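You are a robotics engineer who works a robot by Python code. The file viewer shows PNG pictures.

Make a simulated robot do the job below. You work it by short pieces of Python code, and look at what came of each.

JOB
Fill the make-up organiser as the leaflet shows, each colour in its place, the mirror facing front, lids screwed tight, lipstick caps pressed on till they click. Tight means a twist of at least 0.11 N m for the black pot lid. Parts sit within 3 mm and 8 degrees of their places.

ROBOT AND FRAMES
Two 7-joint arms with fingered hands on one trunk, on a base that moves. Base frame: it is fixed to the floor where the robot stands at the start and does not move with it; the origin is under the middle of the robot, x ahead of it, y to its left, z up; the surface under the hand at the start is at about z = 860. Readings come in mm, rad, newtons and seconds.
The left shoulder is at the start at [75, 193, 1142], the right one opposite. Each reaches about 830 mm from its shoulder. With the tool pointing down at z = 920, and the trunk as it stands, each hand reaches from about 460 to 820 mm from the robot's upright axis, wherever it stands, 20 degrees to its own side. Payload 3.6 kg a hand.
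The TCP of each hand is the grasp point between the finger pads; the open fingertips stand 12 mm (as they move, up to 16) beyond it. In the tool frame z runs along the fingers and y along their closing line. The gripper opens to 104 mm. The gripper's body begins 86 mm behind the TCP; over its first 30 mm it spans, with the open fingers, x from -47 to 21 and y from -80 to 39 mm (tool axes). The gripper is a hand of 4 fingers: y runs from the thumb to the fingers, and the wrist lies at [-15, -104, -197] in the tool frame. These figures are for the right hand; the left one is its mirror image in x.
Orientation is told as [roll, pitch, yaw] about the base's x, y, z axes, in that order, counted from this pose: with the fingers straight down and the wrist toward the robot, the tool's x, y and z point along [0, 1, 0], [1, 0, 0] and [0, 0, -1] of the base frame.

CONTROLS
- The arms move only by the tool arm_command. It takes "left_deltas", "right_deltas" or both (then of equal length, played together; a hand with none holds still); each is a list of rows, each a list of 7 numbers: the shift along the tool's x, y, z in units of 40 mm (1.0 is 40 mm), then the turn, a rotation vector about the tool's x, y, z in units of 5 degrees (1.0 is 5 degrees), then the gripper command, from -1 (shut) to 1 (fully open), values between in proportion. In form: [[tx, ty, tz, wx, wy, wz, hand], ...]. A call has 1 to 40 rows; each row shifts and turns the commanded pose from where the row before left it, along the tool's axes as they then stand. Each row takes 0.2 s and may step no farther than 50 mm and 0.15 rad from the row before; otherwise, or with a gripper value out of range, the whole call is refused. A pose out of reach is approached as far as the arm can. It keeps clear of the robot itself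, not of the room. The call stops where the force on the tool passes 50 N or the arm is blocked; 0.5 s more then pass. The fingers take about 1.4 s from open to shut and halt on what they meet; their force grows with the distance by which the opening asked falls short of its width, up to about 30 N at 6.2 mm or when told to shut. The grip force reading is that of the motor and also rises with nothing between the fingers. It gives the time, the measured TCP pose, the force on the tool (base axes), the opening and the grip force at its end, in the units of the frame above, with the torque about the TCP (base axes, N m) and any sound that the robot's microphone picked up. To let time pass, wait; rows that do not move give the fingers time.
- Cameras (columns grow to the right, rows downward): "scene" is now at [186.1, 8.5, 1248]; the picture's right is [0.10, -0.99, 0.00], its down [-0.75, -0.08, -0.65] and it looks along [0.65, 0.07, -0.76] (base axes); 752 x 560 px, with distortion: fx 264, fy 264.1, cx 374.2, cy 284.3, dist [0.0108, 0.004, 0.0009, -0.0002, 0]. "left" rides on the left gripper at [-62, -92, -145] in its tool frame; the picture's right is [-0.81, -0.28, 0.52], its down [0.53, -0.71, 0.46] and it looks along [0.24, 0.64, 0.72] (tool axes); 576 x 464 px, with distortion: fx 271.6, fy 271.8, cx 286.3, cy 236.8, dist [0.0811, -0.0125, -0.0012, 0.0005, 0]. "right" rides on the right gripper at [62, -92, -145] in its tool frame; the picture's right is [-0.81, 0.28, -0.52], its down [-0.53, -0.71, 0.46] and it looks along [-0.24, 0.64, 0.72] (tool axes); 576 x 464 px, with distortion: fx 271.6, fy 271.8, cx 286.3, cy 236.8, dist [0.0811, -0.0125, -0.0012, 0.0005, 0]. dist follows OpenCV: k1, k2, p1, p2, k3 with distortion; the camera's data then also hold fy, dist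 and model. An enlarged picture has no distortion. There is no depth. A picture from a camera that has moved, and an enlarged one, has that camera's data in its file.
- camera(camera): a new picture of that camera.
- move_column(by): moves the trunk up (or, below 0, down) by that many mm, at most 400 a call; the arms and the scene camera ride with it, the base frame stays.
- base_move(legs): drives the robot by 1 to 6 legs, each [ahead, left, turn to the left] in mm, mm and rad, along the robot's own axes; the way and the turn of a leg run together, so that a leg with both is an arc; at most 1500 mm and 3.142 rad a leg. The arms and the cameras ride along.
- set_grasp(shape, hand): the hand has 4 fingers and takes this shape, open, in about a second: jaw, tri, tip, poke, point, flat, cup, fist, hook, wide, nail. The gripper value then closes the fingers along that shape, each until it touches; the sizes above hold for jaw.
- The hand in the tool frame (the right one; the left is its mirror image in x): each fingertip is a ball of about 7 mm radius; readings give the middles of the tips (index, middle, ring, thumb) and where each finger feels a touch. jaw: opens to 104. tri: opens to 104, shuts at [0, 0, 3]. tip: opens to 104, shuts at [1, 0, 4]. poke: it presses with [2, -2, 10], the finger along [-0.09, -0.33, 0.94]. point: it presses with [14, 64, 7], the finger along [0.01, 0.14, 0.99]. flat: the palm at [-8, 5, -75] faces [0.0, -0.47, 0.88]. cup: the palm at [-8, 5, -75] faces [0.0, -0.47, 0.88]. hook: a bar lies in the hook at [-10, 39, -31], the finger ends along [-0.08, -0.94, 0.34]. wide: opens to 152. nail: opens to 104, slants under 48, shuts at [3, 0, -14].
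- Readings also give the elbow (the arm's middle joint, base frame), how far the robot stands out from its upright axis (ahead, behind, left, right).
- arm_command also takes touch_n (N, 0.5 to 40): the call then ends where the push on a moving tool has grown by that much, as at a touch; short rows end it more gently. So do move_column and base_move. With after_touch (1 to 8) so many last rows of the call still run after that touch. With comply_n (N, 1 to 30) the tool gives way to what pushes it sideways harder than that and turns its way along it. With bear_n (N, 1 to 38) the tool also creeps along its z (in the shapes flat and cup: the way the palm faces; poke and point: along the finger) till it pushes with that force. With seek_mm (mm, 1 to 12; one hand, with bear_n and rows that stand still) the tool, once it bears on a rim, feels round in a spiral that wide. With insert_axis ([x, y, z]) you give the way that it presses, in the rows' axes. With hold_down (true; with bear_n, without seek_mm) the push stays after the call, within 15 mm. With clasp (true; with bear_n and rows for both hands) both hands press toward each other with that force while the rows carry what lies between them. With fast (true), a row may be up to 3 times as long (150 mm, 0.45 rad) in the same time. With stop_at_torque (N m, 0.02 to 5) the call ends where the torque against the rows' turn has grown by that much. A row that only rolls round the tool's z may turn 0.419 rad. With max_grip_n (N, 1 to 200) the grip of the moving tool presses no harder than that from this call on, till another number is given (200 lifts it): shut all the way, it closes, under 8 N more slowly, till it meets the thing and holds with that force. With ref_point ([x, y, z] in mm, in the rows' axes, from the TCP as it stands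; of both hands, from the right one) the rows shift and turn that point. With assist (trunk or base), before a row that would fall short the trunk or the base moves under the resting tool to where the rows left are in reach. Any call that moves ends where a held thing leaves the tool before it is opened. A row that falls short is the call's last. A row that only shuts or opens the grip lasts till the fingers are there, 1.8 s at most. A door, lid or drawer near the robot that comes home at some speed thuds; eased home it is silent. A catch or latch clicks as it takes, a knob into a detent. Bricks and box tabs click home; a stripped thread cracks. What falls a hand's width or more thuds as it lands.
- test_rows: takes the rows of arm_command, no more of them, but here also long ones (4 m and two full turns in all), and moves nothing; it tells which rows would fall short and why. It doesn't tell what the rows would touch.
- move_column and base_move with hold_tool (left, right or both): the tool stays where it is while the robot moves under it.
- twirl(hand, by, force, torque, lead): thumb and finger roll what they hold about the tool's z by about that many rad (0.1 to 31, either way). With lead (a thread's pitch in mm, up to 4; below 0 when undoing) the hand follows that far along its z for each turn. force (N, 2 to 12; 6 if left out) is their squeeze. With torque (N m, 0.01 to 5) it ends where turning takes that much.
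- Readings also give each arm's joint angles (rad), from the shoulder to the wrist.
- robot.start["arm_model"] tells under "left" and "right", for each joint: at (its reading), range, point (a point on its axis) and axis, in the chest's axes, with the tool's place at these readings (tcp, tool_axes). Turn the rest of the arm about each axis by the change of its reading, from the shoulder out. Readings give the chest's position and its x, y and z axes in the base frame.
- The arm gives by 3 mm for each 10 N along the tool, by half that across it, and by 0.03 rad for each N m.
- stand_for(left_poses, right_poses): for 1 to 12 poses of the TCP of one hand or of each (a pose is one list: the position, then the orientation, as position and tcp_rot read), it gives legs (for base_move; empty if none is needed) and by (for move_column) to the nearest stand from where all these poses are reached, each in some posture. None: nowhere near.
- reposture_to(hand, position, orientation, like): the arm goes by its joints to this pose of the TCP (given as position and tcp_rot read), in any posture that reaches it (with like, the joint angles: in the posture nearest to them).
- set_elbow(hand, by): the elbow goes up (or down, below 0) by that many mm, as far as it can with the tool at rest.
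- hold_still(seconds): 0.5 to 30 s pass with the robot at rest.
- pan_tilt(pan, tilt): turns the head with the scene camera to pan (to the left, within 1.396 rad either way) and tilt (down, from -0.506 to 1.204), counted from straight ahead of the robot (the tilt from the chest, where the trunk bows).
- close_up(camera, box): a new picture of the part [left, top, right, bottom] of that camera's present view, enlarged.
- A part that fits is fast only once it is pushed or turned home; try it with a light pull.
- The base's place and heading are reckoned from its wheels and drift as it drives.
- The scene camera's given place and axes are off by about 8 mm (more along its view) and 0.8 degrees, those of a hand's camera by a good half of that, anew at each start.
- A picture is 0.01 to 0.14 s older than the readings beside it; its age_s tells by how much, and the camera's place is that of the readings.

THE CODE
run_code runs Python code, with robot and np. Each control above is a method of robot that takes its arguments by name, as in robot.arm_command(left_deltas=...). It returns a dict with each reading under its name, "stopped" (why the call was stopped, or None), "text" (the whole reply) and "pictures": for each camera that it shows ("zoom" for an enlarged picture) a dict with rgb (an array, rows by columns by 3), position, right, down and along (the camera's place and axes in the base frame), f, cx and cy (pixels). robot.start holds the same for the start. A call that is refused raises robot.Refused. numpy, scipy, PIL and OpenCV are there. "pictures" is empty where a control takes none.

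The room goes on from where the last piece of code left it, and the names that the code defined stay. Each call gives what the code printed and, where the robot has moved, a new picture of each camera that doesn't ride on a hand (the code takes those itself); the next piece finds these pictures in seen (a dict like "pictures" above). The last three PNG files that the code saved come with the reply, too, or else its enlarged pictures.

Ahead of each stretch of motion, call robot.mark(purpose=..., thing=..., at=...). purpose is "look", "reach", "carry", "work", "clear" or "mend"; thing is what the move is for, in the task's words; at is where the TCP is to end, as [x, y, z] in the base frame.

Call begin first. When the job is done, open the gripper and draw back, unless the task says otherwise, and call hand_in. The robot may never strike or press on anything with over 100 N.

Request:
begin()

```text
The code runs in /workdir/runs/start0.
t: 0.0
left_position: [459.1, 270.1, 1071.5]
left_tcp_rot: [0.001, -0.001, -0.001]
left_wrist_force: [-0.5, -0.4, -0.1]
left_torque: [-0.03, -0.02, -0.03]
left_grip_width: 103.8
left_grasp_force: 0.0
left_shape: jaw
left_fingertips: [[-5.3, 58.4, 2.8], [11.0, 58.9, 4.1], [28.3, 58.7, 0.3], [-0.5, -59.2, 2.0]]
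left_joint angles: [1.461, 0.955, -0.253, 2.218, 1.129, -1.983, 0.724]
left_elbow: [242.5, 446.6, 1050.6]
right_position: [497.6, -90.0, 1118.1]
right_tcp_rot: [0.001, -0.002, 0.001]
right_wrist_force: [-0.2, 0.3, -0.3]
right_torque: [0.02, 0.02, -0.01]
right_grip_width: 103.6
right_grasp_force: 0.0
right_shape: jaw
right_fingertips: [[5.7, 57.9, 3.2], [-11.3, 58.6, 4.1], [-28.0, 58.6, 0.1], [0.2, -59.4, 2.2]]
right_joint angles: [2.053, 0.557, -0.906, 2.002, -2.032, 2.002, -1.997]
right_elbow: [354.6, -336.5, 1147.7]
trunk travel left (down, up): [-375.0, 161.0]
robot x, y, heading: [-0.4, -4.0, -0.001]
stands out: [575.0, 266.0, 522.0, 412.0]
chest position: [57.2, 0.4, 1151.4]
chest axes: [[0.8653, 0.0, -0.5013], [0.0, 1.0, 0.0], [0.5013, 0.0, 0.8653]]
head pan, tilt: [0.101, 0.857]
at 0 s; pictures: scene
```

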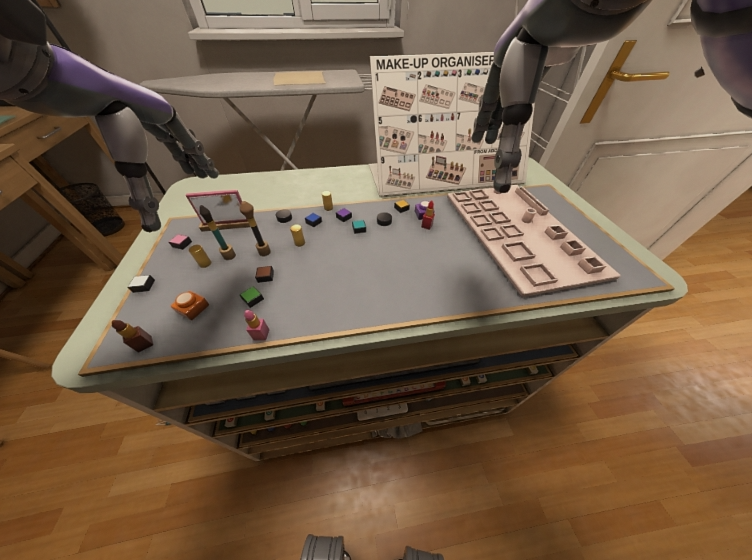

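```python
import numpy as np
from PIL import Image
print(robot.start.keys())
for k,v in robot.start.items():
    if k not in('pictures','text'): print(k,v)
p=robot.start['pictures']['scene']
print({k:v for k,v in p.items() if k!='rgb'})
r=robot.close_up(camera='scene',box=[365,45,545,205])
Image.fromarray(r['pictures']['zoom']['rgb']).save('z1.png')
print({k:v for k,v in r['pictures']['zoom'].items() if k!='rgb'}, r['pictures']['zoom']['rgb'].shape)
r=robot.camera(camera='right')
Image.fromarray(r['pictures']['right']['rgb']).save('r.png')
r=robot.camera(camera='left')
Image.fromarray(r['pictures']['left']['rgb']).save('l.png')
```

```text
dict_keys(['stopped', 'text', 't', 'left_position', 'left_tcp_rot', 'left_wrist_force', 'left_torque', 'left_grip_width', 'left_grasp_force', 'left_shape', 'left_fingertips', 'left_joint angles', 'left_elbow', 'right_position', 'right_tcp_rot', 'right_wrist_force', 'right_torque', 'right_grip_width', 'right_grasp_force', 'right_shape', 'right_fingertips', 'right_joint angles', 'right_elbow', 'trunk travel left (down, up)', 'robot x, y, heading', 'stands out', 'chest position', 'chest axes', 'head pan, tilt', 'pictures', 'arm_model'])
stopped None
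t 0.0
left_position [459.1, 270.1, 1071.5]
left_tcp_rot [0.001, -0.001, -0.001]
left_wrist_force [-0.5, -0.4, -0.1]
left_torque [-0.03, -0.02, -0.03]
left_grip_width 103.8
left_grasp_force 0.0
left_shape jaw
left_fingertips [[-5.3, 58.4, 2.8], [11.0, 58.9, 4.1], [28.3, 58.7, 0.3], [-0.5, -59.2, 2.0]]
left_joint angles [1.461, 0.955, -0.253, 2.218, 1.129, -1.983, 0.724]
left_elbow [242.5, 446.6, 1050.6]
right_position [497.6, -90.0, 1118.1]
right_tcp_rot [0.001, -0.002, 0.001]
right_wrist_force [-0.2, 0.3, -0.3]
right_torque [0.02, 0.02, -0.01]
right_grip_width 103.6
right_grasp_force 0.0
right_shape jaw
right_fingertips [[5.7, 57.9, 3.2], [-11.3, 58.6, 4.1], [-28.0, 58.6, 0.1], [0.2, -59.4, 2.2]]
right_joint angles [2.053, 0.557, -0.906, 2.002, -2.032, 2.002, -1.997]
right_elbow [354.6, -336.5, 1147.7]
trunk travel left (down, up) [-375.0, 161.0]
robot x, y, heading [-0.4, -4.0, -0.001]
stands out [575.0, 266.0, 522.0, 412.0]
chest position [57.2, 0.4, 1151.4]
chest axes [[0.8653, 0.0, -0.5013], [0.0, 1.0, 0.0], [0.5013, 0.0, 0.8653]]
head pan, tilt [0.101, 0.857]
arm_model {'left': {'at': [1.46154, 0.95417, -0.2522, 2.21866, 1.12888, -1.98269, 0.72466], 'range': [[-1.15192, 2.96706], [-0.40143, 2.56563], [-2.56563, 2.56563], [0.03491, 2.51327], [-2.86234, 2.86234], [-2.00713, 2.00713], [-3.00197, 3.00197]], 'point': [[20.0, 124.6, 0.0], [20.0, 192.6, 0.0], [73.8, 269.0, -5.9], [208.3, 442.9, 7.8], [217.8, 403.4, 95.5], [197.9, 284.4, 249.8], [248.6, 284.4, 228.3]], 'axis': [[0.0, -1.0, 0.0], [0.109, 0.0, 0.994], [-0.5749, -0.8158, 0.063], [0.7581, -0.56, -0.3341], [0.1014, 0.6074, -0.7879], [-0.2581, -0.7488, -0.6105], [-0.921, 0.0, 0.3895]], 'slides': [False, False, False, False, False, False, False], 'tcp': [387.2, 269.4, 131.4], 'tool_axes': [[-0.0001, 1.0, -0.0001],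 [0.8653, 0.0002, 0.5012], [0.5012, -0.0001, -0.8653]]}, 'right': {'at': [2.05163, 0.55711, -0.90513, 2.00277, -2.03087, 2.00189, -1.99648], 'range': [[-1.15192, 2.96706], [-0.40143, 2.56563], [-2.56563, 2.56563], [0.03491, 2.51327], [-2.86234, 2.86234], [-2.00713, 2.00713], [-3.00197, 3.00197]], 'point': [[20.0, -124.6, 0.0], [20.0, -192.6, 0.0], [90.4, -242.1, 36.7], [257.2, -338.1, 144.1], [256.1, -267.7, 210.3], [209.1, -105.6, 309.7], [259.8, -105.7, 288.4]], 'axis': [[0.0, -1.0, 0.0], [0.4626, 0.0, -0.8866], [0.7525, -0.5288, 0.3926], [-0.6534, -0.5242, 0.5462], [-0.2396, 0.8276, 0.5076], [-0.3534, 0.4127, -0.8395], [0.9217, -0.0002, -0.388]], 'slides': [False, False, False, False, False, False, False], 'tcp': [398.6, -90.7, 191.7], 'tool_axes': [[0.0, 1.0, -0.0003], [0.8645, 0.0001, 0.5026], [0.5026, -0.0003, -0.8645]]}}
{'position': array([ 186.1,    8.5, 1248. ]), 'right': array([ 0.1006, -0.9949,  0.    ]), 'down': array([-0.7519, -0.076 , -0.6548]), 'along': array([ 0.6515,  0.0658, -0.7558]), 'f': 264.0, 'cx': 374.2, 'cy': 284.3, 'fy': 264.1, 'dist': array([ 0.0108,  0.004 ,  0.0009, -0.0002,  0.    ]), 'model': 'radial', 'age_s': 0.046}
{'position': array([ 186.1,    8.5, 1248. ]), 'right': array([ 0.1006, -0.9949,  0.    ]), 'down': array([-0.7519, -0.076 , -0.6548]), 'along': array([ 0.6515,  0.0658, -0.7558]), 'f': 935.8, 'cx': 91.1, 'cy': 840.4, 'age_s': 0.046} (561, 752, 3)
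at 0 s; pictures: z1.png, r.png, l.png
```

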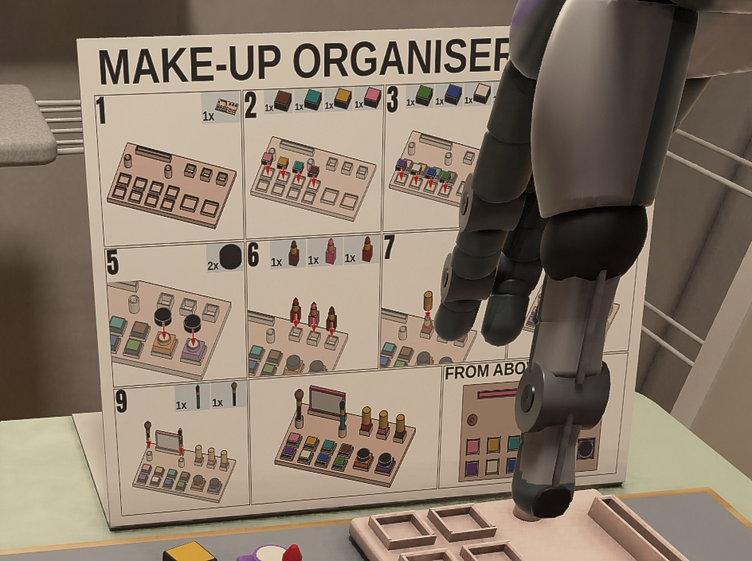

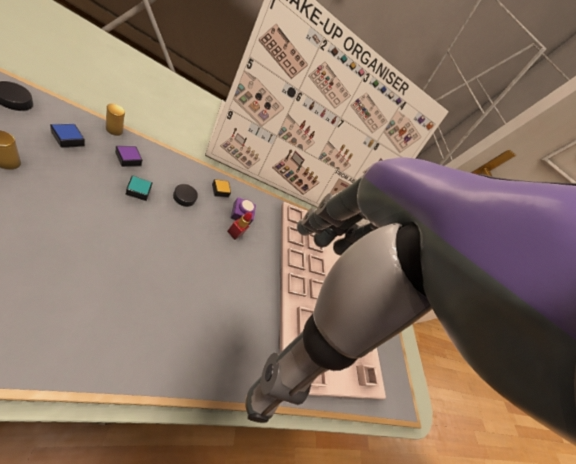

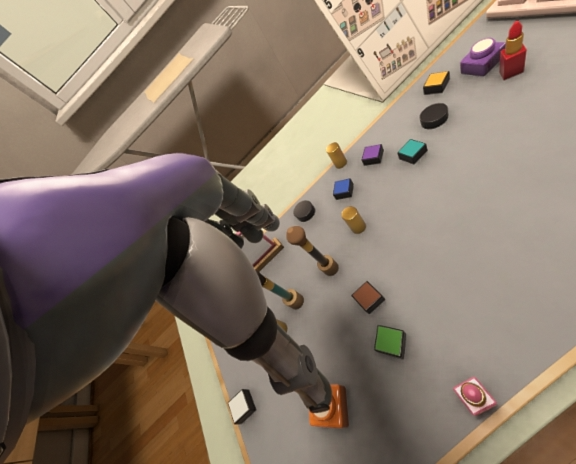

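```python
import cv2
def zoom(cam,box,name=None):
    r=robot.close_up(camera=cam,box=[int(b) for b in box])
    p=r['pictures']['zoom']
    if name: Image.fromarray(p['rgb']).save(name)
    return p
z=zoom('scene',[415,62,495,122],'a.png')
z=zoom('right',[335,70,445,170],'b.png')
z=zoom('right',[255,100,365,205],'c.png')
```

```text
at 0 s; pictures: a.png, b.png, c.png
```

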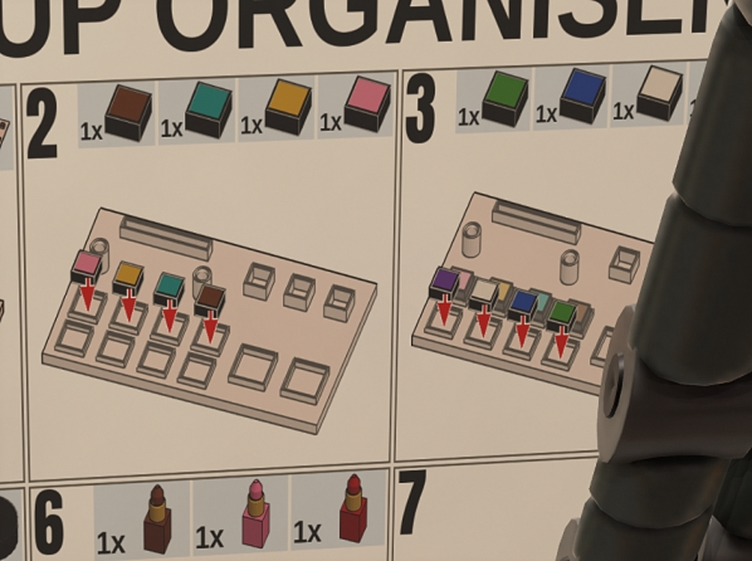

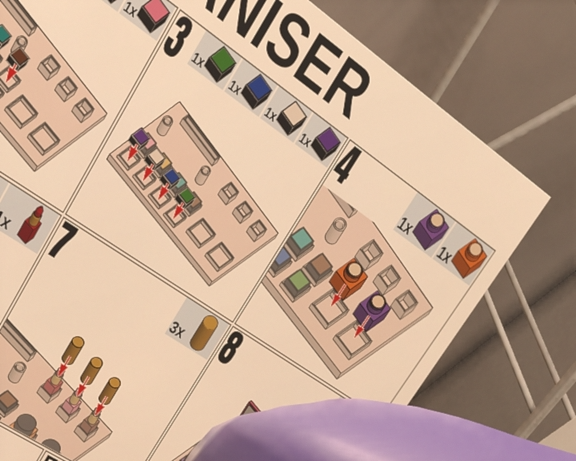

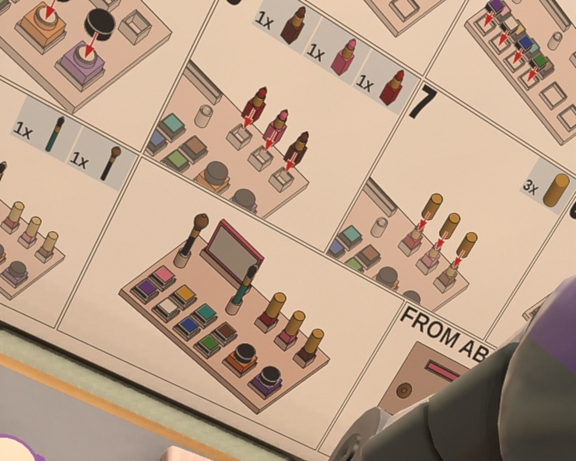

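```python
z=zoom('scene',[378,108,458,168],'a.png')
z=zoom('scene',[380,145,460,205],'b.png')
z=zoom('scene',[445,140,525,200],'c.png')
```

```text
at 0 s; pictures: a.png, b.png, c.png
```

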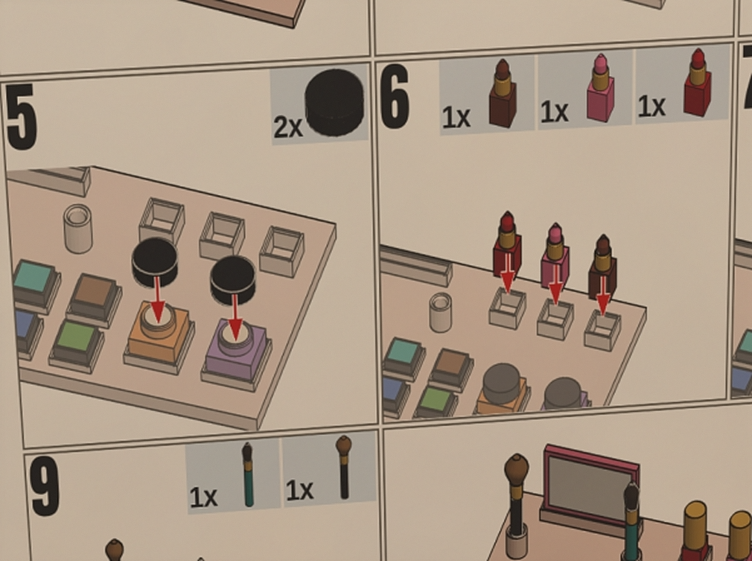

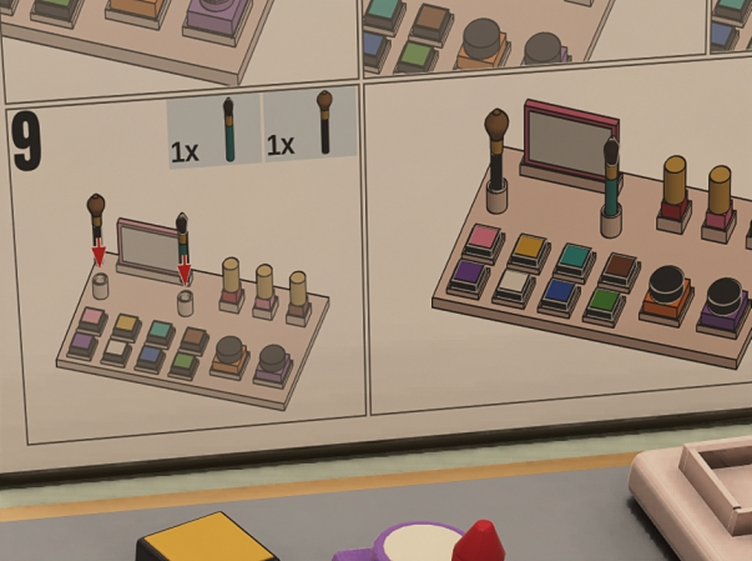

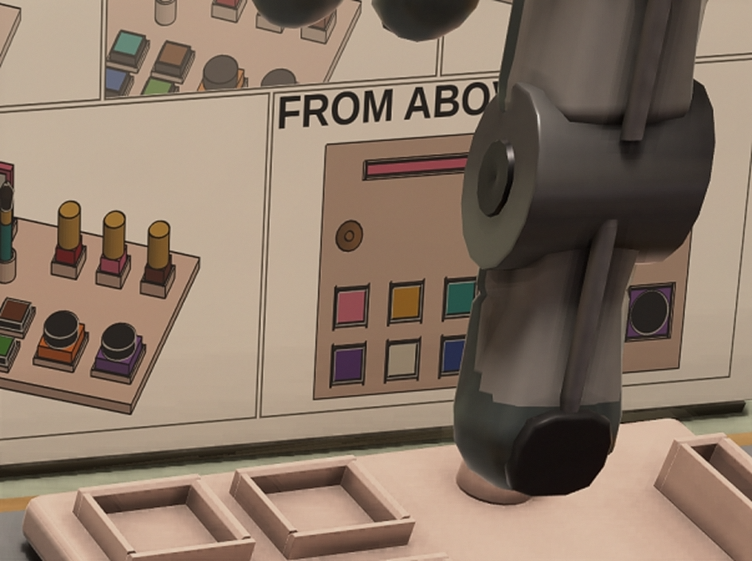

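```python
z=zoom('scene',[160,175,300,280],'a.png')
z=zoom('scene',[100,250,290,365],'b.png')
z=zoom('scene',[440,175,630,305],'c.png')
```

```text
at 0 s; pictures: a.png, b.png, c.png
```

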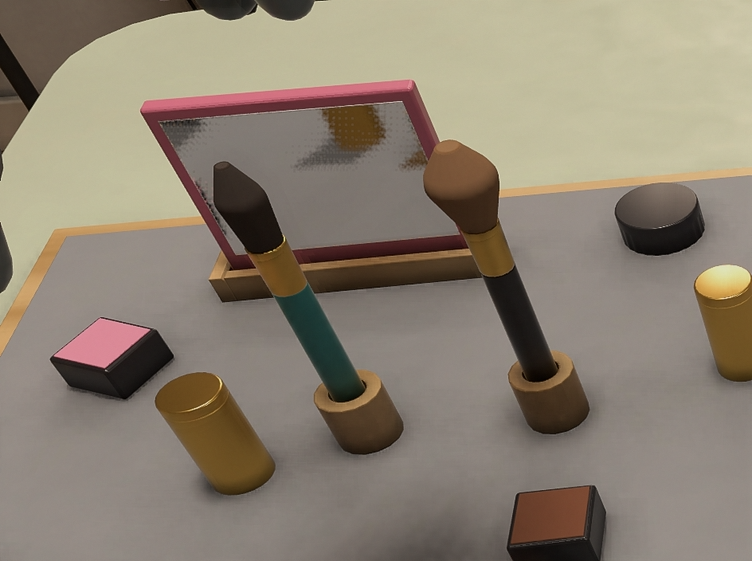

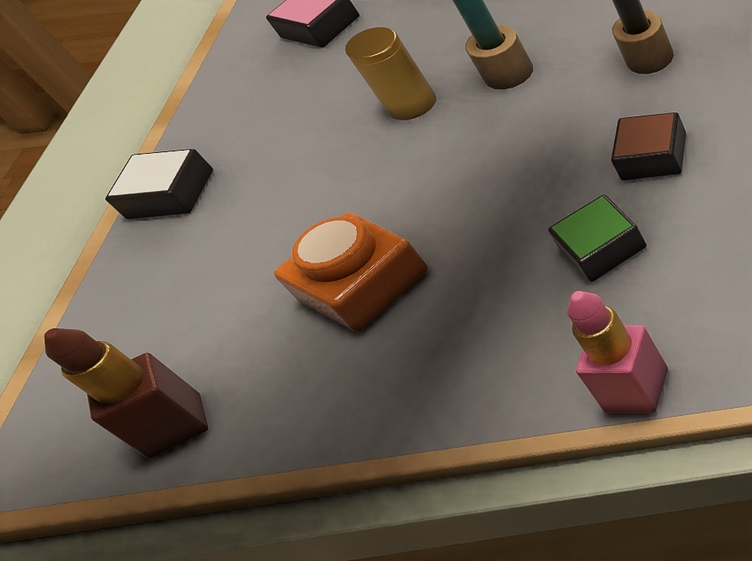

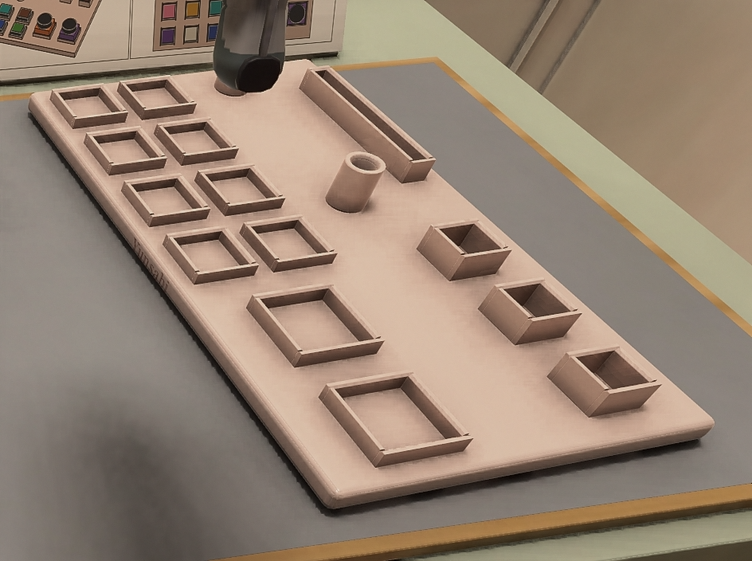

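```python
z=zoom('scene',[265,180,375,260],'a.png')
z=zoom('scene',[345,180,455,260],'b.png')
z=zoom('left',[400,0,576,140],'c.png')
```

```text
at 0 s; pictures: a.png, b.png, c.png
```

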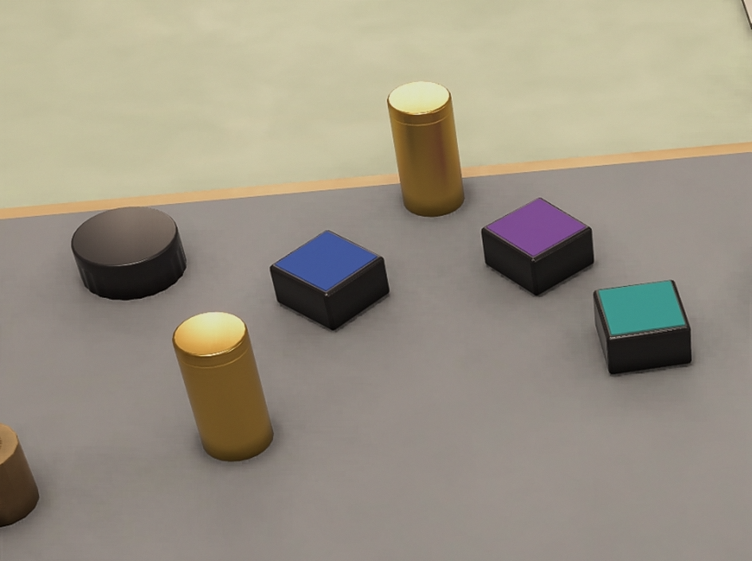

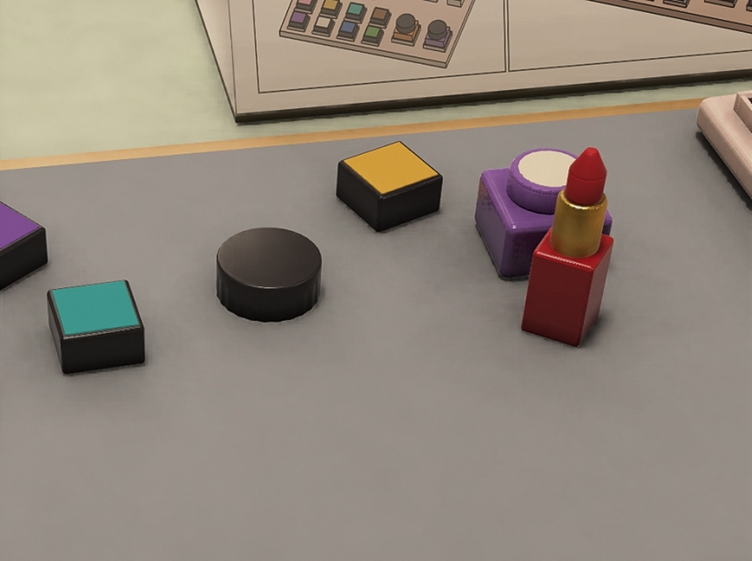

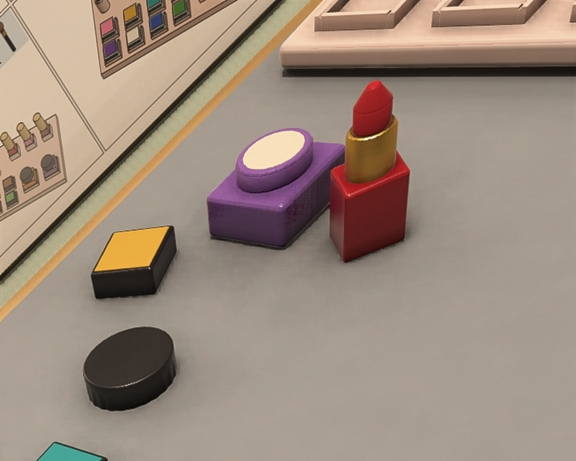

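```python
from scipy.spatial.transform import Rotation as Rot
import pickle, time
np.set_printoptions(precision=2,suppress=True,linewidth=160)
def KD(p):
    K=np.array([[p['f'],0,p['cx']],[0,p.get('fy',p['f']),p['cy']],[0,0,1.]])
    return K,np.array(p.get('dist',np.zeros(5)),float)
def Rcam(p):
    R=np.array([p['right'],p['down'],p['along']],float).T
    U,_,Vt=np.linalg.svd(R); return U@Vt
def ray(p,uv):
    K,D=KD(p)
    xy=cv2.undistortPoints(np.array(uv,float).reshape(-1,1,2),K,D).reshape(-1,2)
    d=np.c_[xy,np.ones(len(xy))]@Rcam(p).T
    return d/np.linalg.norm(d,axis=1,keepdims=True)
def onz(p,uv,z):
    d=ray(p,uv); o=np.array(p['position'],float)
    return o+d*((z-o[2])/d[:,2:3])
def proj(p,P):
    K,D=KD(p)
    Q=(np.array(P,float).reshape(-1,3)-p['position'])@Rcam(p)
    x=Q[:,0]/Q[:,2];y=Q[:,1]/Q[:,2]; r2=x*x+y*y
    k=1+D[0]*r2+D[1]*r2*r2+D[4]*r2**3
    xd=x*k+2*D[2]*x*y+D[3]*(r2+2*x*x); yd=y*k+D[2]*(r2+2*y*y)+2*D[3]*x*y
    return np.c_[K[0,0]*xd+K[0,2],K[1,1]*yd+K[1,2]]
def tri(obs):
    A=np.zeros((3,3));b=np.zeros(3)
    for p,uv in obs:
        d=ray(p,uv)[0];M=np.eye(3)-np.outer(d,d);A+=M;b+=M@p['position']
    X=np.linalg.solve(A,b)
    return X,[round(float(np.linalg.norm(np.cross(X-p['position'],ray(p,uv)[0]))),2) for p,uv in obs]
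def mosaic(cam,box=None,zf=5.0):
    """undistorted high-res picture stitched from close-ups"""
    base=robot.camera(camera=cam)['pictures'][cam]
    H,W=base['rgb'].shape[:2]
    if box is None: box=[0,0,W,H]
    tw,th=int(W/zf),int(H/zf)
    f=base['f']*zf
    K,D=KD(base)
    cs=cv2.undistortPoints(np.array([[box[0],box[1]],[box[2],box[1]],[box[0],box[3]],[box[2],box[3]],[(box[0]+box[2])/2,box[1]],[(box[0]+box[2])/2,box[3]],[box[0],(box[1]+box[3])/2],[box[2],(box[1]+box[3])/2]],float).reshape(-1,1,2),K,D).reshape(-1,2)*f
    x0,y0=np.floor(cs.min(0));x1,y1=np.ceil(cs.max(0))
    out=np.zeros((int(y1-y0),int(x1-x0),3),np.float32);wt=np.zeros(out.shape[:2],np.float32)
    nx=max(1,int(np.ceil((box[2]-box[0]-tw)/(tw*0.85)))+1);ny=max(1,int(np.ceil((box[3]-box[1]-th)/(th*0.85)))+1)
    for bx in np.linspace(box[0],max(box[0],box[2]-tw),nx):
        for by in np.linspace(box[1],max(box[1],box[3]-th),ny):
            bx=min(bx,W-tw);by=min(by,H-th)
            z=zoom(cam,[bx,by,bx+tw,by+th])
            Hm=np.array([[f,0,-x0],[0,f,-y0],[0,0,1]])@Rcam(base).T@Rcam(z)@np.linalg.inv(KD(z)[0])
            h,w=z['rgb'].shape[:2]
            m=np.minimum.outer(np.minimum(np.arange(h),np.arange(h)[::-1]),np.minimum(np.arange(w),np.arange(w)[::-1])).astype(np.float32)
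            m=np.clip(m,0,20)
            a=cv2.warpPerspective(z['rgb'].astype(np.float32),Hm,out.shape[1::-1]);m=cv2.warpPerspective(m,Hm,out.shape[1::-1])
            out+=a*m[...,None];wt+=m
    out=(out/np.maximum(wt,1e-6)[...,None]).clip(0,255).astype(np.uint8)
    return dict(rgb=out,position=np.array(base['position']),right=base['right'],down=base['down'],along=base['along'],f=f,cx=-x0,cy=-y0,cam=cam)
def topview(p,xr,yr,z,s=1.0):
    # picture up = +x, picture right = -y
    xs=np.arange(xr[1],xr[0],-1/s);ys=np.arange(yr[1],yr[0],-1/s)
    Y,X=np.meshgrid(ys,xs)
    uv=proj(p,np.c_[X.ravel(),Y.ravel(),np.full(X.size,z)]).astype(np.float32).reshape(*X.shape,2)
    return cv2.remap(p['rgb'],uv[...,0],uv[...,1],cv2.INTER_LINEAR)
def save(a,n): Image.fromarray(a).save(n)
t0=time.time()
S0=mosaic('scene',[70,160,690,385],5.5)
print(time.time()-t0,S0['rgb'].shape)
tv=topview(S0,(330,800),(-520,540),860,1.5).copy()
for x in range(350,800,50):
    v=int((800-x)*1.5);cv2.line(tv,(0,v),(tv.shape[1],v),(255,255,0),1);cv2.putText(tv,str(x),(2,v-2),0,0.5,(255,255,0),1)
for y in range(-500,540,50):
    u=int((540-y)*1.5);cv2.line(tv,(u,0),(u,tv.shape[0]),(255,255,0),1);cv2.putText(tv,str(y),(u+2,14),0,0.45,(255,255,0),1)
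save(tv,'a.png')
```

```text
24.432878732681274 (1236, 3340, 3)
at 0 s; pictures: a.png
```

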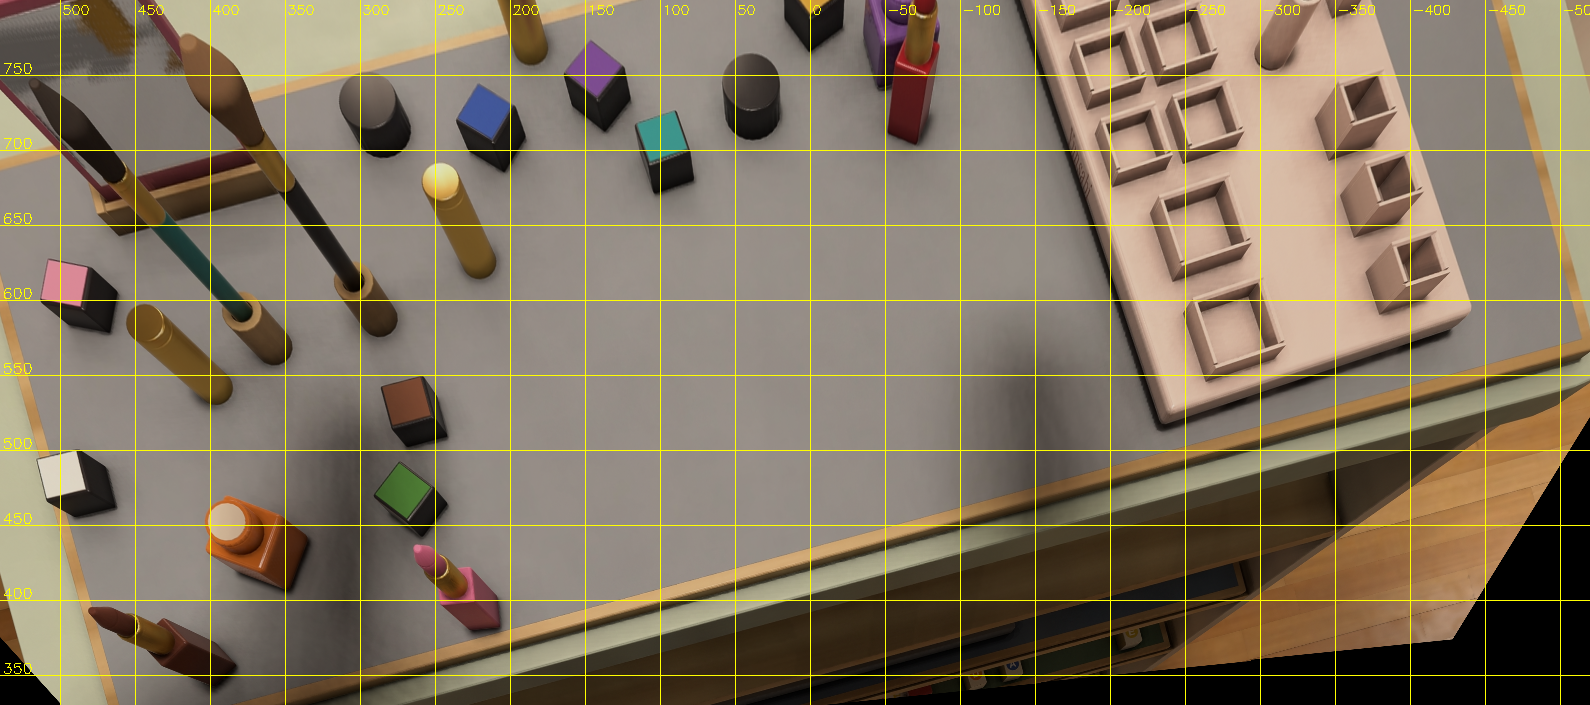

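```python
def gridview(p,xr,yr,z,s,step=50,name='a.png'):
    tv=topview(p,xr,yr,z,s).copy()
    for x in range(int(np.ceil(xr[0]/step)*step),int(xr[1]),step):
        v=int(round((xr[1]-x)*s));cv2.line(tv,(0,v),(tv.shape[1],v),(255,255,0),1);cv2.putText(tv,str(x),(2,v-2),0,0.45,(255,255,0),1)
    for y in range(int(np.ceil(yr[0]/step)*step),int(yr[1]),step):
        u=int(round((yr[1]-y)*s));cv2.line(tv,(u,0),(u,tv.shape[0]),(255,255,0),1);cv2.putText(tv,str(y),(u+2,14),0,0.45,(255,255,0),1)
    save(tv,name)
R0=mosaic('right',[0,60,440,440],4.0)
L0=mosaic('left',[210,0,576,464],4.0)
gridview(S0,(480,1020),(-520,200),872,1.6,name='a.png')
gridview(R0,(480,1020),(-520,200),872,1.6,name='b.png')
gridview(L0,(330,900),(-200,540),872,1.6,name='c.png')
```

```text
at 0 s; pictures: a.png, b.png, c.png
```

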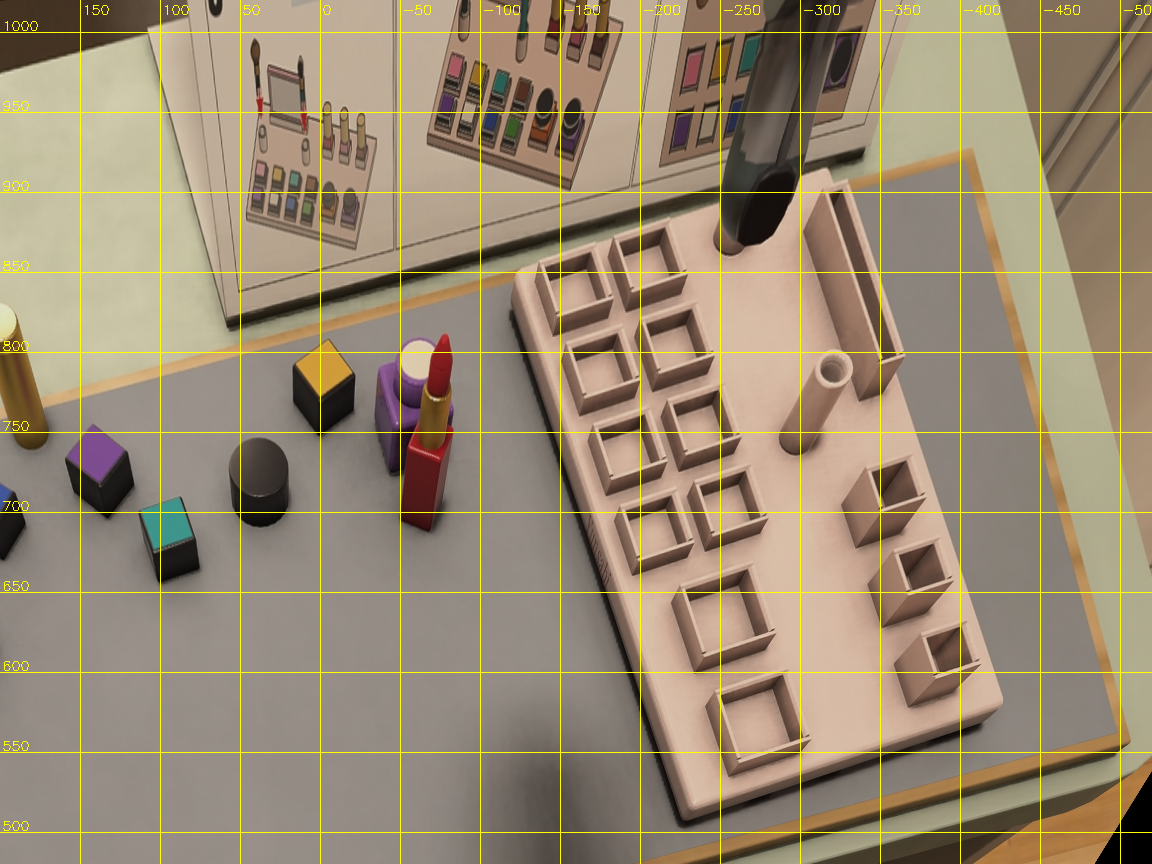

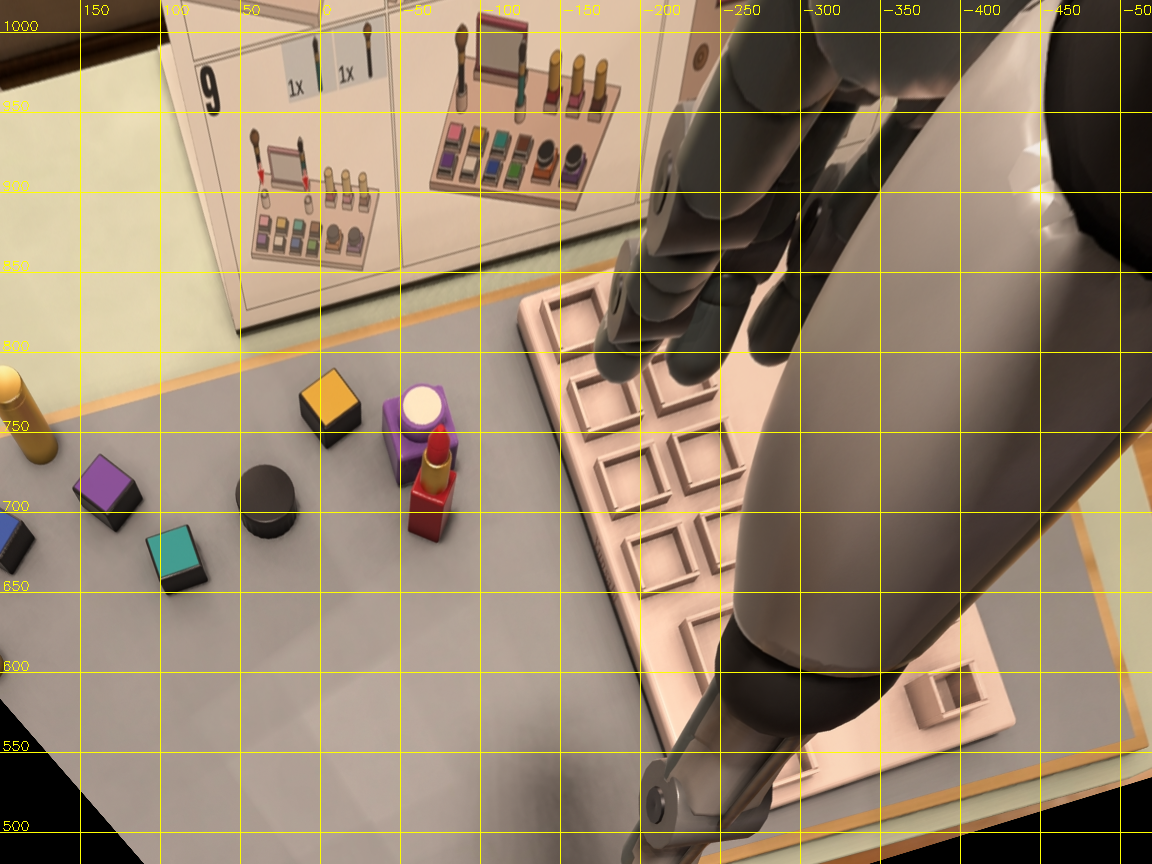

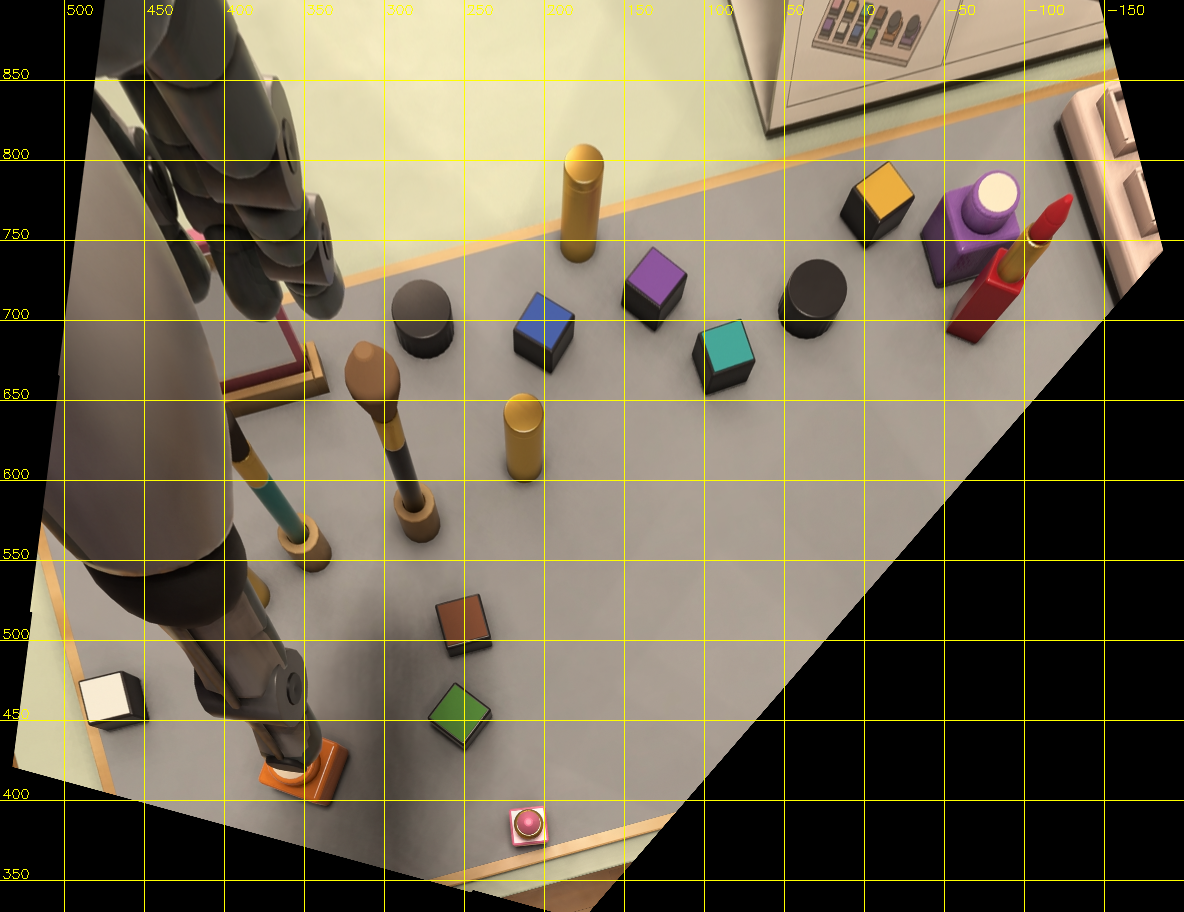

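```python
from scipy.optimize import least_squares
from scipy.ndimage import map_coordinates, gaussian_filter
def quad_fit(p,c3,half=30):
    """corners of the coloured top of a pan, seeded at a 3D point"""
    uv=proj(p,c3)[0]; d=np.linalg.norm(np.array(c3)-p['position']); h=int(half*p['f']/d*1.4)
    u,v=int(uv[0]),int(uv[1]); H,W=p['rgb'].shape[:2]
    if not(5<u<W-5 and 5<v<H-5): return None
    x0,y0=max(0,u-h),max(0,v-h)
    im=cv2.GaussianBlur(p['rgb'][y0:v+h,x0:u+h].astype(np.float32),(0,0),0.8)
    c=np.median(im[v-y0-3:v-y0+4,u-x0-3:u-x0+4].reshape(-1,3),0)
    dist=np.linalg.norm(im-c,axis=2)
    m=(dist<0.2*np.linalg.norm(c)+4).astype(np.uint8)
    m=cv2.morphologyEx(m,cv2.MORPH_OPEN,np.ones((5,5),np.uint8))
    n,lab=cv2.connectedComponents(m,connectivity=4)
    l=lab[v-y0,u-x0]
    if l==0: return None
    cn=max(cv2.findContours((lab==l).astype(np.uint8),cv2.RETR_EXTERNAL,cv2.CHAIN_APPROX_NONE)[0],key=len)
    hull=cv2.convexHull(cn)
    for e in np.linspace(0.01,0.1,20):
        q=cv2.approxPolyDP(hull,e*cv2.arcLength(hull,True),True)
        if len(q)<=4: break
    if len(q)!=4: return None
    q=q.reshape(4,2).astype(float); cen=q.mean(0)
    g=im@(c/np.linalg.norm(c))
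    lines=[]
    for i in range(4):
        a,b=q[i],q[(i+1)%4]; t=(b-a)/np.linalg.norm(b-a); nn=np.array([t[1],-t[0]])
        if nn@(a-cen)<0: nn=-nn
        pts=[]
        ss=np.arange(-5,5.01,0.25)
        for s in np.linspace(0.15,0.85,15):
            o=a+(b-a)*s; P=o+ss[:,None]*nn
            pr=map_coordinates(g,[P[:,1],P[:,0]],order=1,mode='nearest')
            gr=-np.gradient(gaussian_filter(pr,2)); k=np.argmax(gr[2:-2])+2
            pts.append(o+ss[k]*nn)
        vx,vy,xx,yy=cv2.fitLine(np.array(pts,np.float32),cv2.DIST_HUBER,0,0.01,0.01).ravel()
        lines.append(np.cross([xx,yy,1],[xx+vx*50,yy+vy*50,1]))
    cs=[]
    for i in range(4):
        x=np.cross(lines[i-1].astype(float),lines[i].astype(float)); cs.append(x[:2]/x[2]+[x0,y0])
    return np.array(cs)
def sq_from(p,cs,z):
    P=onz(p,cs,z); c=P.mean(0)
    ang=np.arctan2(P[:,1]-c[1],P[:,0]-c[0]); o=np.argsort(ang)
    yaw=np.degrees(np.angle(np.exp(4j*(ang-np.pi/4)).sum())/4)
    sides=[np.linalg.norm(P[o[i]]-P[o[i-1]]) for i in range(4)]
    return c,yaw,np.array(sides)
seedS=dict(pink=(611,497),white=(486,499),brown=(535,270),green=(473,271),blue=(726,218),purple=(754,146),teal=(709,100),yellow=(812,-2))
PQ={}
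for n,s in seedS.items():
    cs=quad_fit(S0,[*s,860]); PQ[n,'S']=cs
    print(n,'S',sq_from(S0,cs,876))
seedR=dict(purple=(718,136),teal=(676,93),yellow=(771,-7))
for n,s in seedR.items():
    cs=quad_fit(R0,[*s,872]); PQ[n,'R']=cs
    print(n,'R',sq_from(R0,cs,876))
seedL=dict(white=(464,474),brown=(513,252),green=(454,253),blue=(699,200),purple=(726,130),teal=(683,85),yellow=(780,-13))
for n,s in seedL.items():
    cs=quad_fit(L0,[*s,872]); PQ[n,'L']=cs
    print(n,'L',sq_from(L0,cs,876))
```

```text
pink S (array([593.87, 477.14, 876.  ]), np.float64(-10.733318852618874), array([25.41, 25.29, 25.33, 25.31]))
white S (array([471.64, 479.01, 876.  ]), np.float64(13.719621100901305), array([25.37, 25.35, 25.52, 25.46]))
brown S (array([518.37, 258.56, 876.  ]), np.float64(14.94660585525213), array([25.14, 24.62, 25.24, 24.76]))
green S (array([461.25, 260.87, 876.  ]), np.float64(-37.40892089554249), array([25.08, 25.15, 24.85, 25.09]))
blue S (array([702.24, 208.14, 876.  ]), np.float64(-31.15880656799614), array([25.98, 24.76, 24.14, 25.56]))
purple S (array([729.83, 138.84, 876.  ]), np.float64(-38.6627726826904), array([25.89, 24.99, 23.82, 25.92]))
teal S (array([687.39,  95.21, 876.  ]), np.float64(17.968101010530653), array([25.84, 24.98, 26.03, 24.59]))
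yellow S (array([783.45,  -2.13, 876.  ]), np.float64(36.28305447555374), array([25.06, 25.25, 25.09, 25.13]))
purple R (array([714.85, 134.27, 876.  ]), np.float64(-38.4811682041863), array([24.41, 25.06, 24.71, 25.17]))
teal R (array([672.5 ,  90.68, 876.  ]), np.float64(20.71897430357206), array([25.61, 23.51, 25.35, 27.08]))
yellow R (array([768.03,  -6.04, 876.  ]), np.float64(36.70457611591426), array([25.17, 24.84, 25.12, 24.96]))
white L (array([463.16, 471.76, 876.  ]), np.float64(13.587081257072473), array([25.58, 25.52, 25.56, 25.57]))
brown L (array([510.6 , 250.53, 876.  ]), np.float64(13.247422343646747), array([26.7 , 26.93, 26.11, 24.25]))
green L (array([453.17, 252.83, 876.  ]), np.float64(-37.463436581796806), array([26.59, 26.46, 26.45, 26.41]))
blue L (array([695.45, 200.27, 876.  ]), np.float64(-31.12499379354709), array([25.24, 24.6 , 24.91, 24.88]))
purple L (array([723.03, 130.94, 876.  ]), np.float64(-38.30319607427135), array([25.14, 24.53, 24.96, 24.66]))
teal L (array([680.33,  87.01, 876.  ]), np.float64(18.728755874290894), array([25.21, 25.  , 25.21, 25.17]))
yellow L (array([776.17, -10.04, 876.  ]), np.float64(36.61317932245305), array([24.91, 25.31, 25.16, 25.28]))
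at 0 s; pictures: none, as the robot has not moved
```

```python
AM=robot.start['arm_model']
R0T=np.array([[0,1,0],[1,0,0],[0,0,-1.]]).T
def Rtool(rpy): return Rot.from_euler('xyz',rpy).as_matrix()@R0T
def rpy_of(R): return Rot.from_matrix(R@R0T.T).as_euler('xyz')
def rod(a,t):
    K=np.array([[0,-a[2],a[1]],[a[2],0,-a[0]],[-a[1],a[0],0]])
    return np.eye(3)+np.sin(t)*K+(1-np.cos(t))*K@K
class Arm:
    def __init__(s,h):
        m=AM[h]; s.q0=np.array(m['at']); s.rng=np.array(m['range']); s.P=np.array(m['point']); s.A=np.array(m['axis']); s.A/=np.linalg.norm(s.A,axis=1,keepdims=True)
        s.t=np.array(m['tcp']); U,_,Vt=np.linalg.svd(np.array(m['tool_axes']).T); s.R=U@Vt
    def fk(s,q):
        R=np.eye(3);t=np.zeros(3);Ps=[];As=[]
        for i in range(7):
            Ps.append(R@s.P[i]+t);As.append(R@s.A[i])
            Ri=rod(s.A[i],q[i]-s.q0[i]); t=R@(s.P[i]-Ri@s.P[i])+t; R=R@Ri
        return R@s.t+t,R@s.R,np.array(Ps),np.array(As)
    def ik(s,p,R,q,it=60):
        q=q.copy()
        for k in range(it):
            t,Rr,Ps,As=s.fk(q)
            e=np.r_[(p-t)/300,Rot.from_matrix(R@Rr.T).as_rotvec()]
            if np.abs(e).max()<1e-3: return q,True
            J=np.r_[np.cross(As,t-Ps).T/300,As.T]
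            w=np.ones(7)
            for _ in range(2):
                dq=(w[:,None]*J.T)@np.linalg.solve(J@(w[:,None]*J.T)+1e-3*np.eye(6),e)
                bad=((q<=s.rng[:,0]+0.031)&(dq<0))|((q>=s.rng[:,1]-0.031)&(dq>0))
                if not bad.any(): break
                w[bad]=1e-4
            dq*=min(1,0.4/np.abs(dq).max())
            q=np.clip(q+dq,s.rng[:,0]+0.03,s.rng[:,1]-0.03)
        return q,False
ARM={h:Arm(h) for h in('left','right')}
st=robot.start
CP=np.array(st['chest position']);CA=np.array(st['chest axes']).T
for h in ARM:
    t,R,Ps,As=ARM[h].fk(np.array(st[h+'_joint angles'])); print(h,CA@t+CP,rpy_of(CA@R)); print(Ps@CA.T+CP)
D=np.radians
def P6(x,y,z,yaw): return [x,y,z,0,0,float(D(yaw))]
r=robot.stand_for(left_poses=[P6(590,475,880,-11),P6(850,-200,895,-71)])
print(r['text'])
r=robot.stand_for(left_poses=[P6(590,475,880,-11),P6(850,-200,895,19)])
print(r['text'])
r=robot.stand_for(left_poses=[P6(590,475,880,-11),P6(465,470,880,14),P6(350,400,900,30),P6(385,210,900,0),P6(850,-200,895,-71),P6(590,-385,910,-71),P6(820,-330,950,-71)])
print(r['text'])
r=robot.stand_for(right_poses=[P6(590,475,880,79),P6(465,470,880,104),P6(350,400,900,110),P6(385,210,900,90),P6(850,-200,895,19),P6(590,-385,910,19),P6(820,-330,950,-71)])
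print(r['text'])
```

```text
left [ 458.02  270.17 1070.54] [0. 0. 0.]
[[  74.51  125.   1141.37]
 [  74.51  193.   1141.37]
 [ 118.03  269.44 1109.31]
 [ 241.15  443.44 1053.75]
 [ 293.48  403.95 1124.77]
 [ 353.93  284.92 1268.1 ]
 [ 386.94  284.98 1224.02]]
right [ 498.53  -90.46 1117.85] [-0. -0. -0.]
[[  74.51 -124.2  1141.37]
 [  74.51 -192.2  1141.37]
 [ 153.83 -241.69 1137.95]
 [ 352.01 -337.66 1147.51]
 [ 384.25 -267.24 1205.33]
 [ 393.43 -105.09 1314.82]
 [ 426.68 -105.26 1271.02]]
legs: [[150.0, -75.0, 0.0], [0.0, 0.0, -0.524]]
by: -100.0
legs: [[150.0, -75.0, 0.0], [0.0, 0.0, -0.524]]
by: -100.0
legs: [[150.0, -75.0, 0.0], [0.0, 0.0, -0.524]]
by: -200.0
legs: [[75.0, -75.0, 0.0], [0.0, 0.0, 1.047]]
by: 0.0
at 0 s; pictures: scene
```

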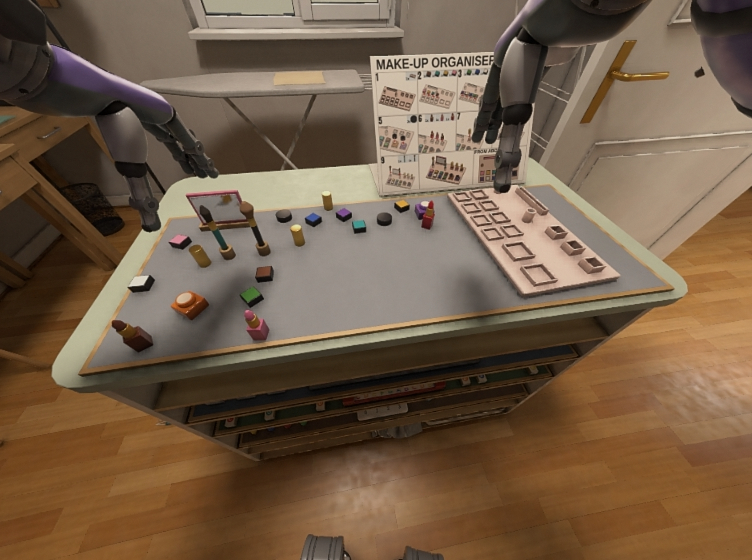

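```python
def crop(p,c3,half=30,size=500,pts=None,segs=None,ticks=True):
    """enlarged crop about a 3D point; returns image; ticks carry the source picture's pixel numbers"""
    uv=proj(p,c3)[0]; d=(np.array(c3)-p['position'])@Rcam(p)[:,2]; h=half*p['f']/d
    s=size/(2*h); M=np.array([[s,0,-s*(uv[0]-h)],[0,s,-s*(uv[1]-h)]])
    im=cv2.warpAffine(p['rgb'],M,(size,size),flags=cv2.INTER_CUBIC)
    T=lambda q:(np.asarray(q)@M[:,:2].T+M[:,2])
    if segs is not None:
        for sg in segs:
            q=T(proj(p,sg)); cv2.polylines(im,[np.round(q*16).astype(np.int32)],False,(0,255,0),1,cv2.LINE_AA,4)
    if pts is not None:
        for q in T(pts): cv2.circle(im,(int(q[0]*16),int(q[1]*16)),24,(0,255,255),-1,cv2.LINE_AA,4)
    if ticks:
        stp=[k for k in(10,20,50,100,200) if k*s>55][0]
        for u in range(int(np.ceil((uv[0]-h)/stp)*stp),int(uv[0]+h),stp):
            x=int(T([u,0])[0]); cv2.line(im,(x,0),(x,6),(255,255,0),1); cv2.putText(im,str(u),(x-12,18),0,0.38,(255,255,0),1)
        for v in range(int(np.ceil((uv[1]-h)/stp)*stp),int(uv[1]+h),stp):
            y=int(T([0,v])[1]); cv2.line(im,(0,y),(6,y),(255,255,0),1); cv2.putText(im,str(v),(8,y+4),0,0.38,(255,255,0),1)
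    return im
def sheet(ims,n,name):
    while len(ims)%n: ims.append(np.zeros_like(ims[0]))
    save(np.vstack([np.hstack(ims[i:i+n]) for i in range(0,len(ims),n)]),name)
sheet([crop(S0,[687,95,872],25,pts=PQ['teal','S']),crop(R0,[672,90,872],25,pts=PQ['teal','R']),crop(L0,[680,87,872],25,pts=PQ['teal','L']),
       crop(S0,[518,258,872],25,pts=PQ['brown','S']),crop(L0,[510,250,872],25,pts=PQ['brown','L']),crop(L0,[453,252,872],25,pts=PQ['green','L'])],3,'a.png')
sheet([crop(S0,[685,-205,876],40,750),crop(R0,[670,-210,876],40,750)],2,'b.png')
```

```text
at 0 s; pictures: a.png, b.png
```

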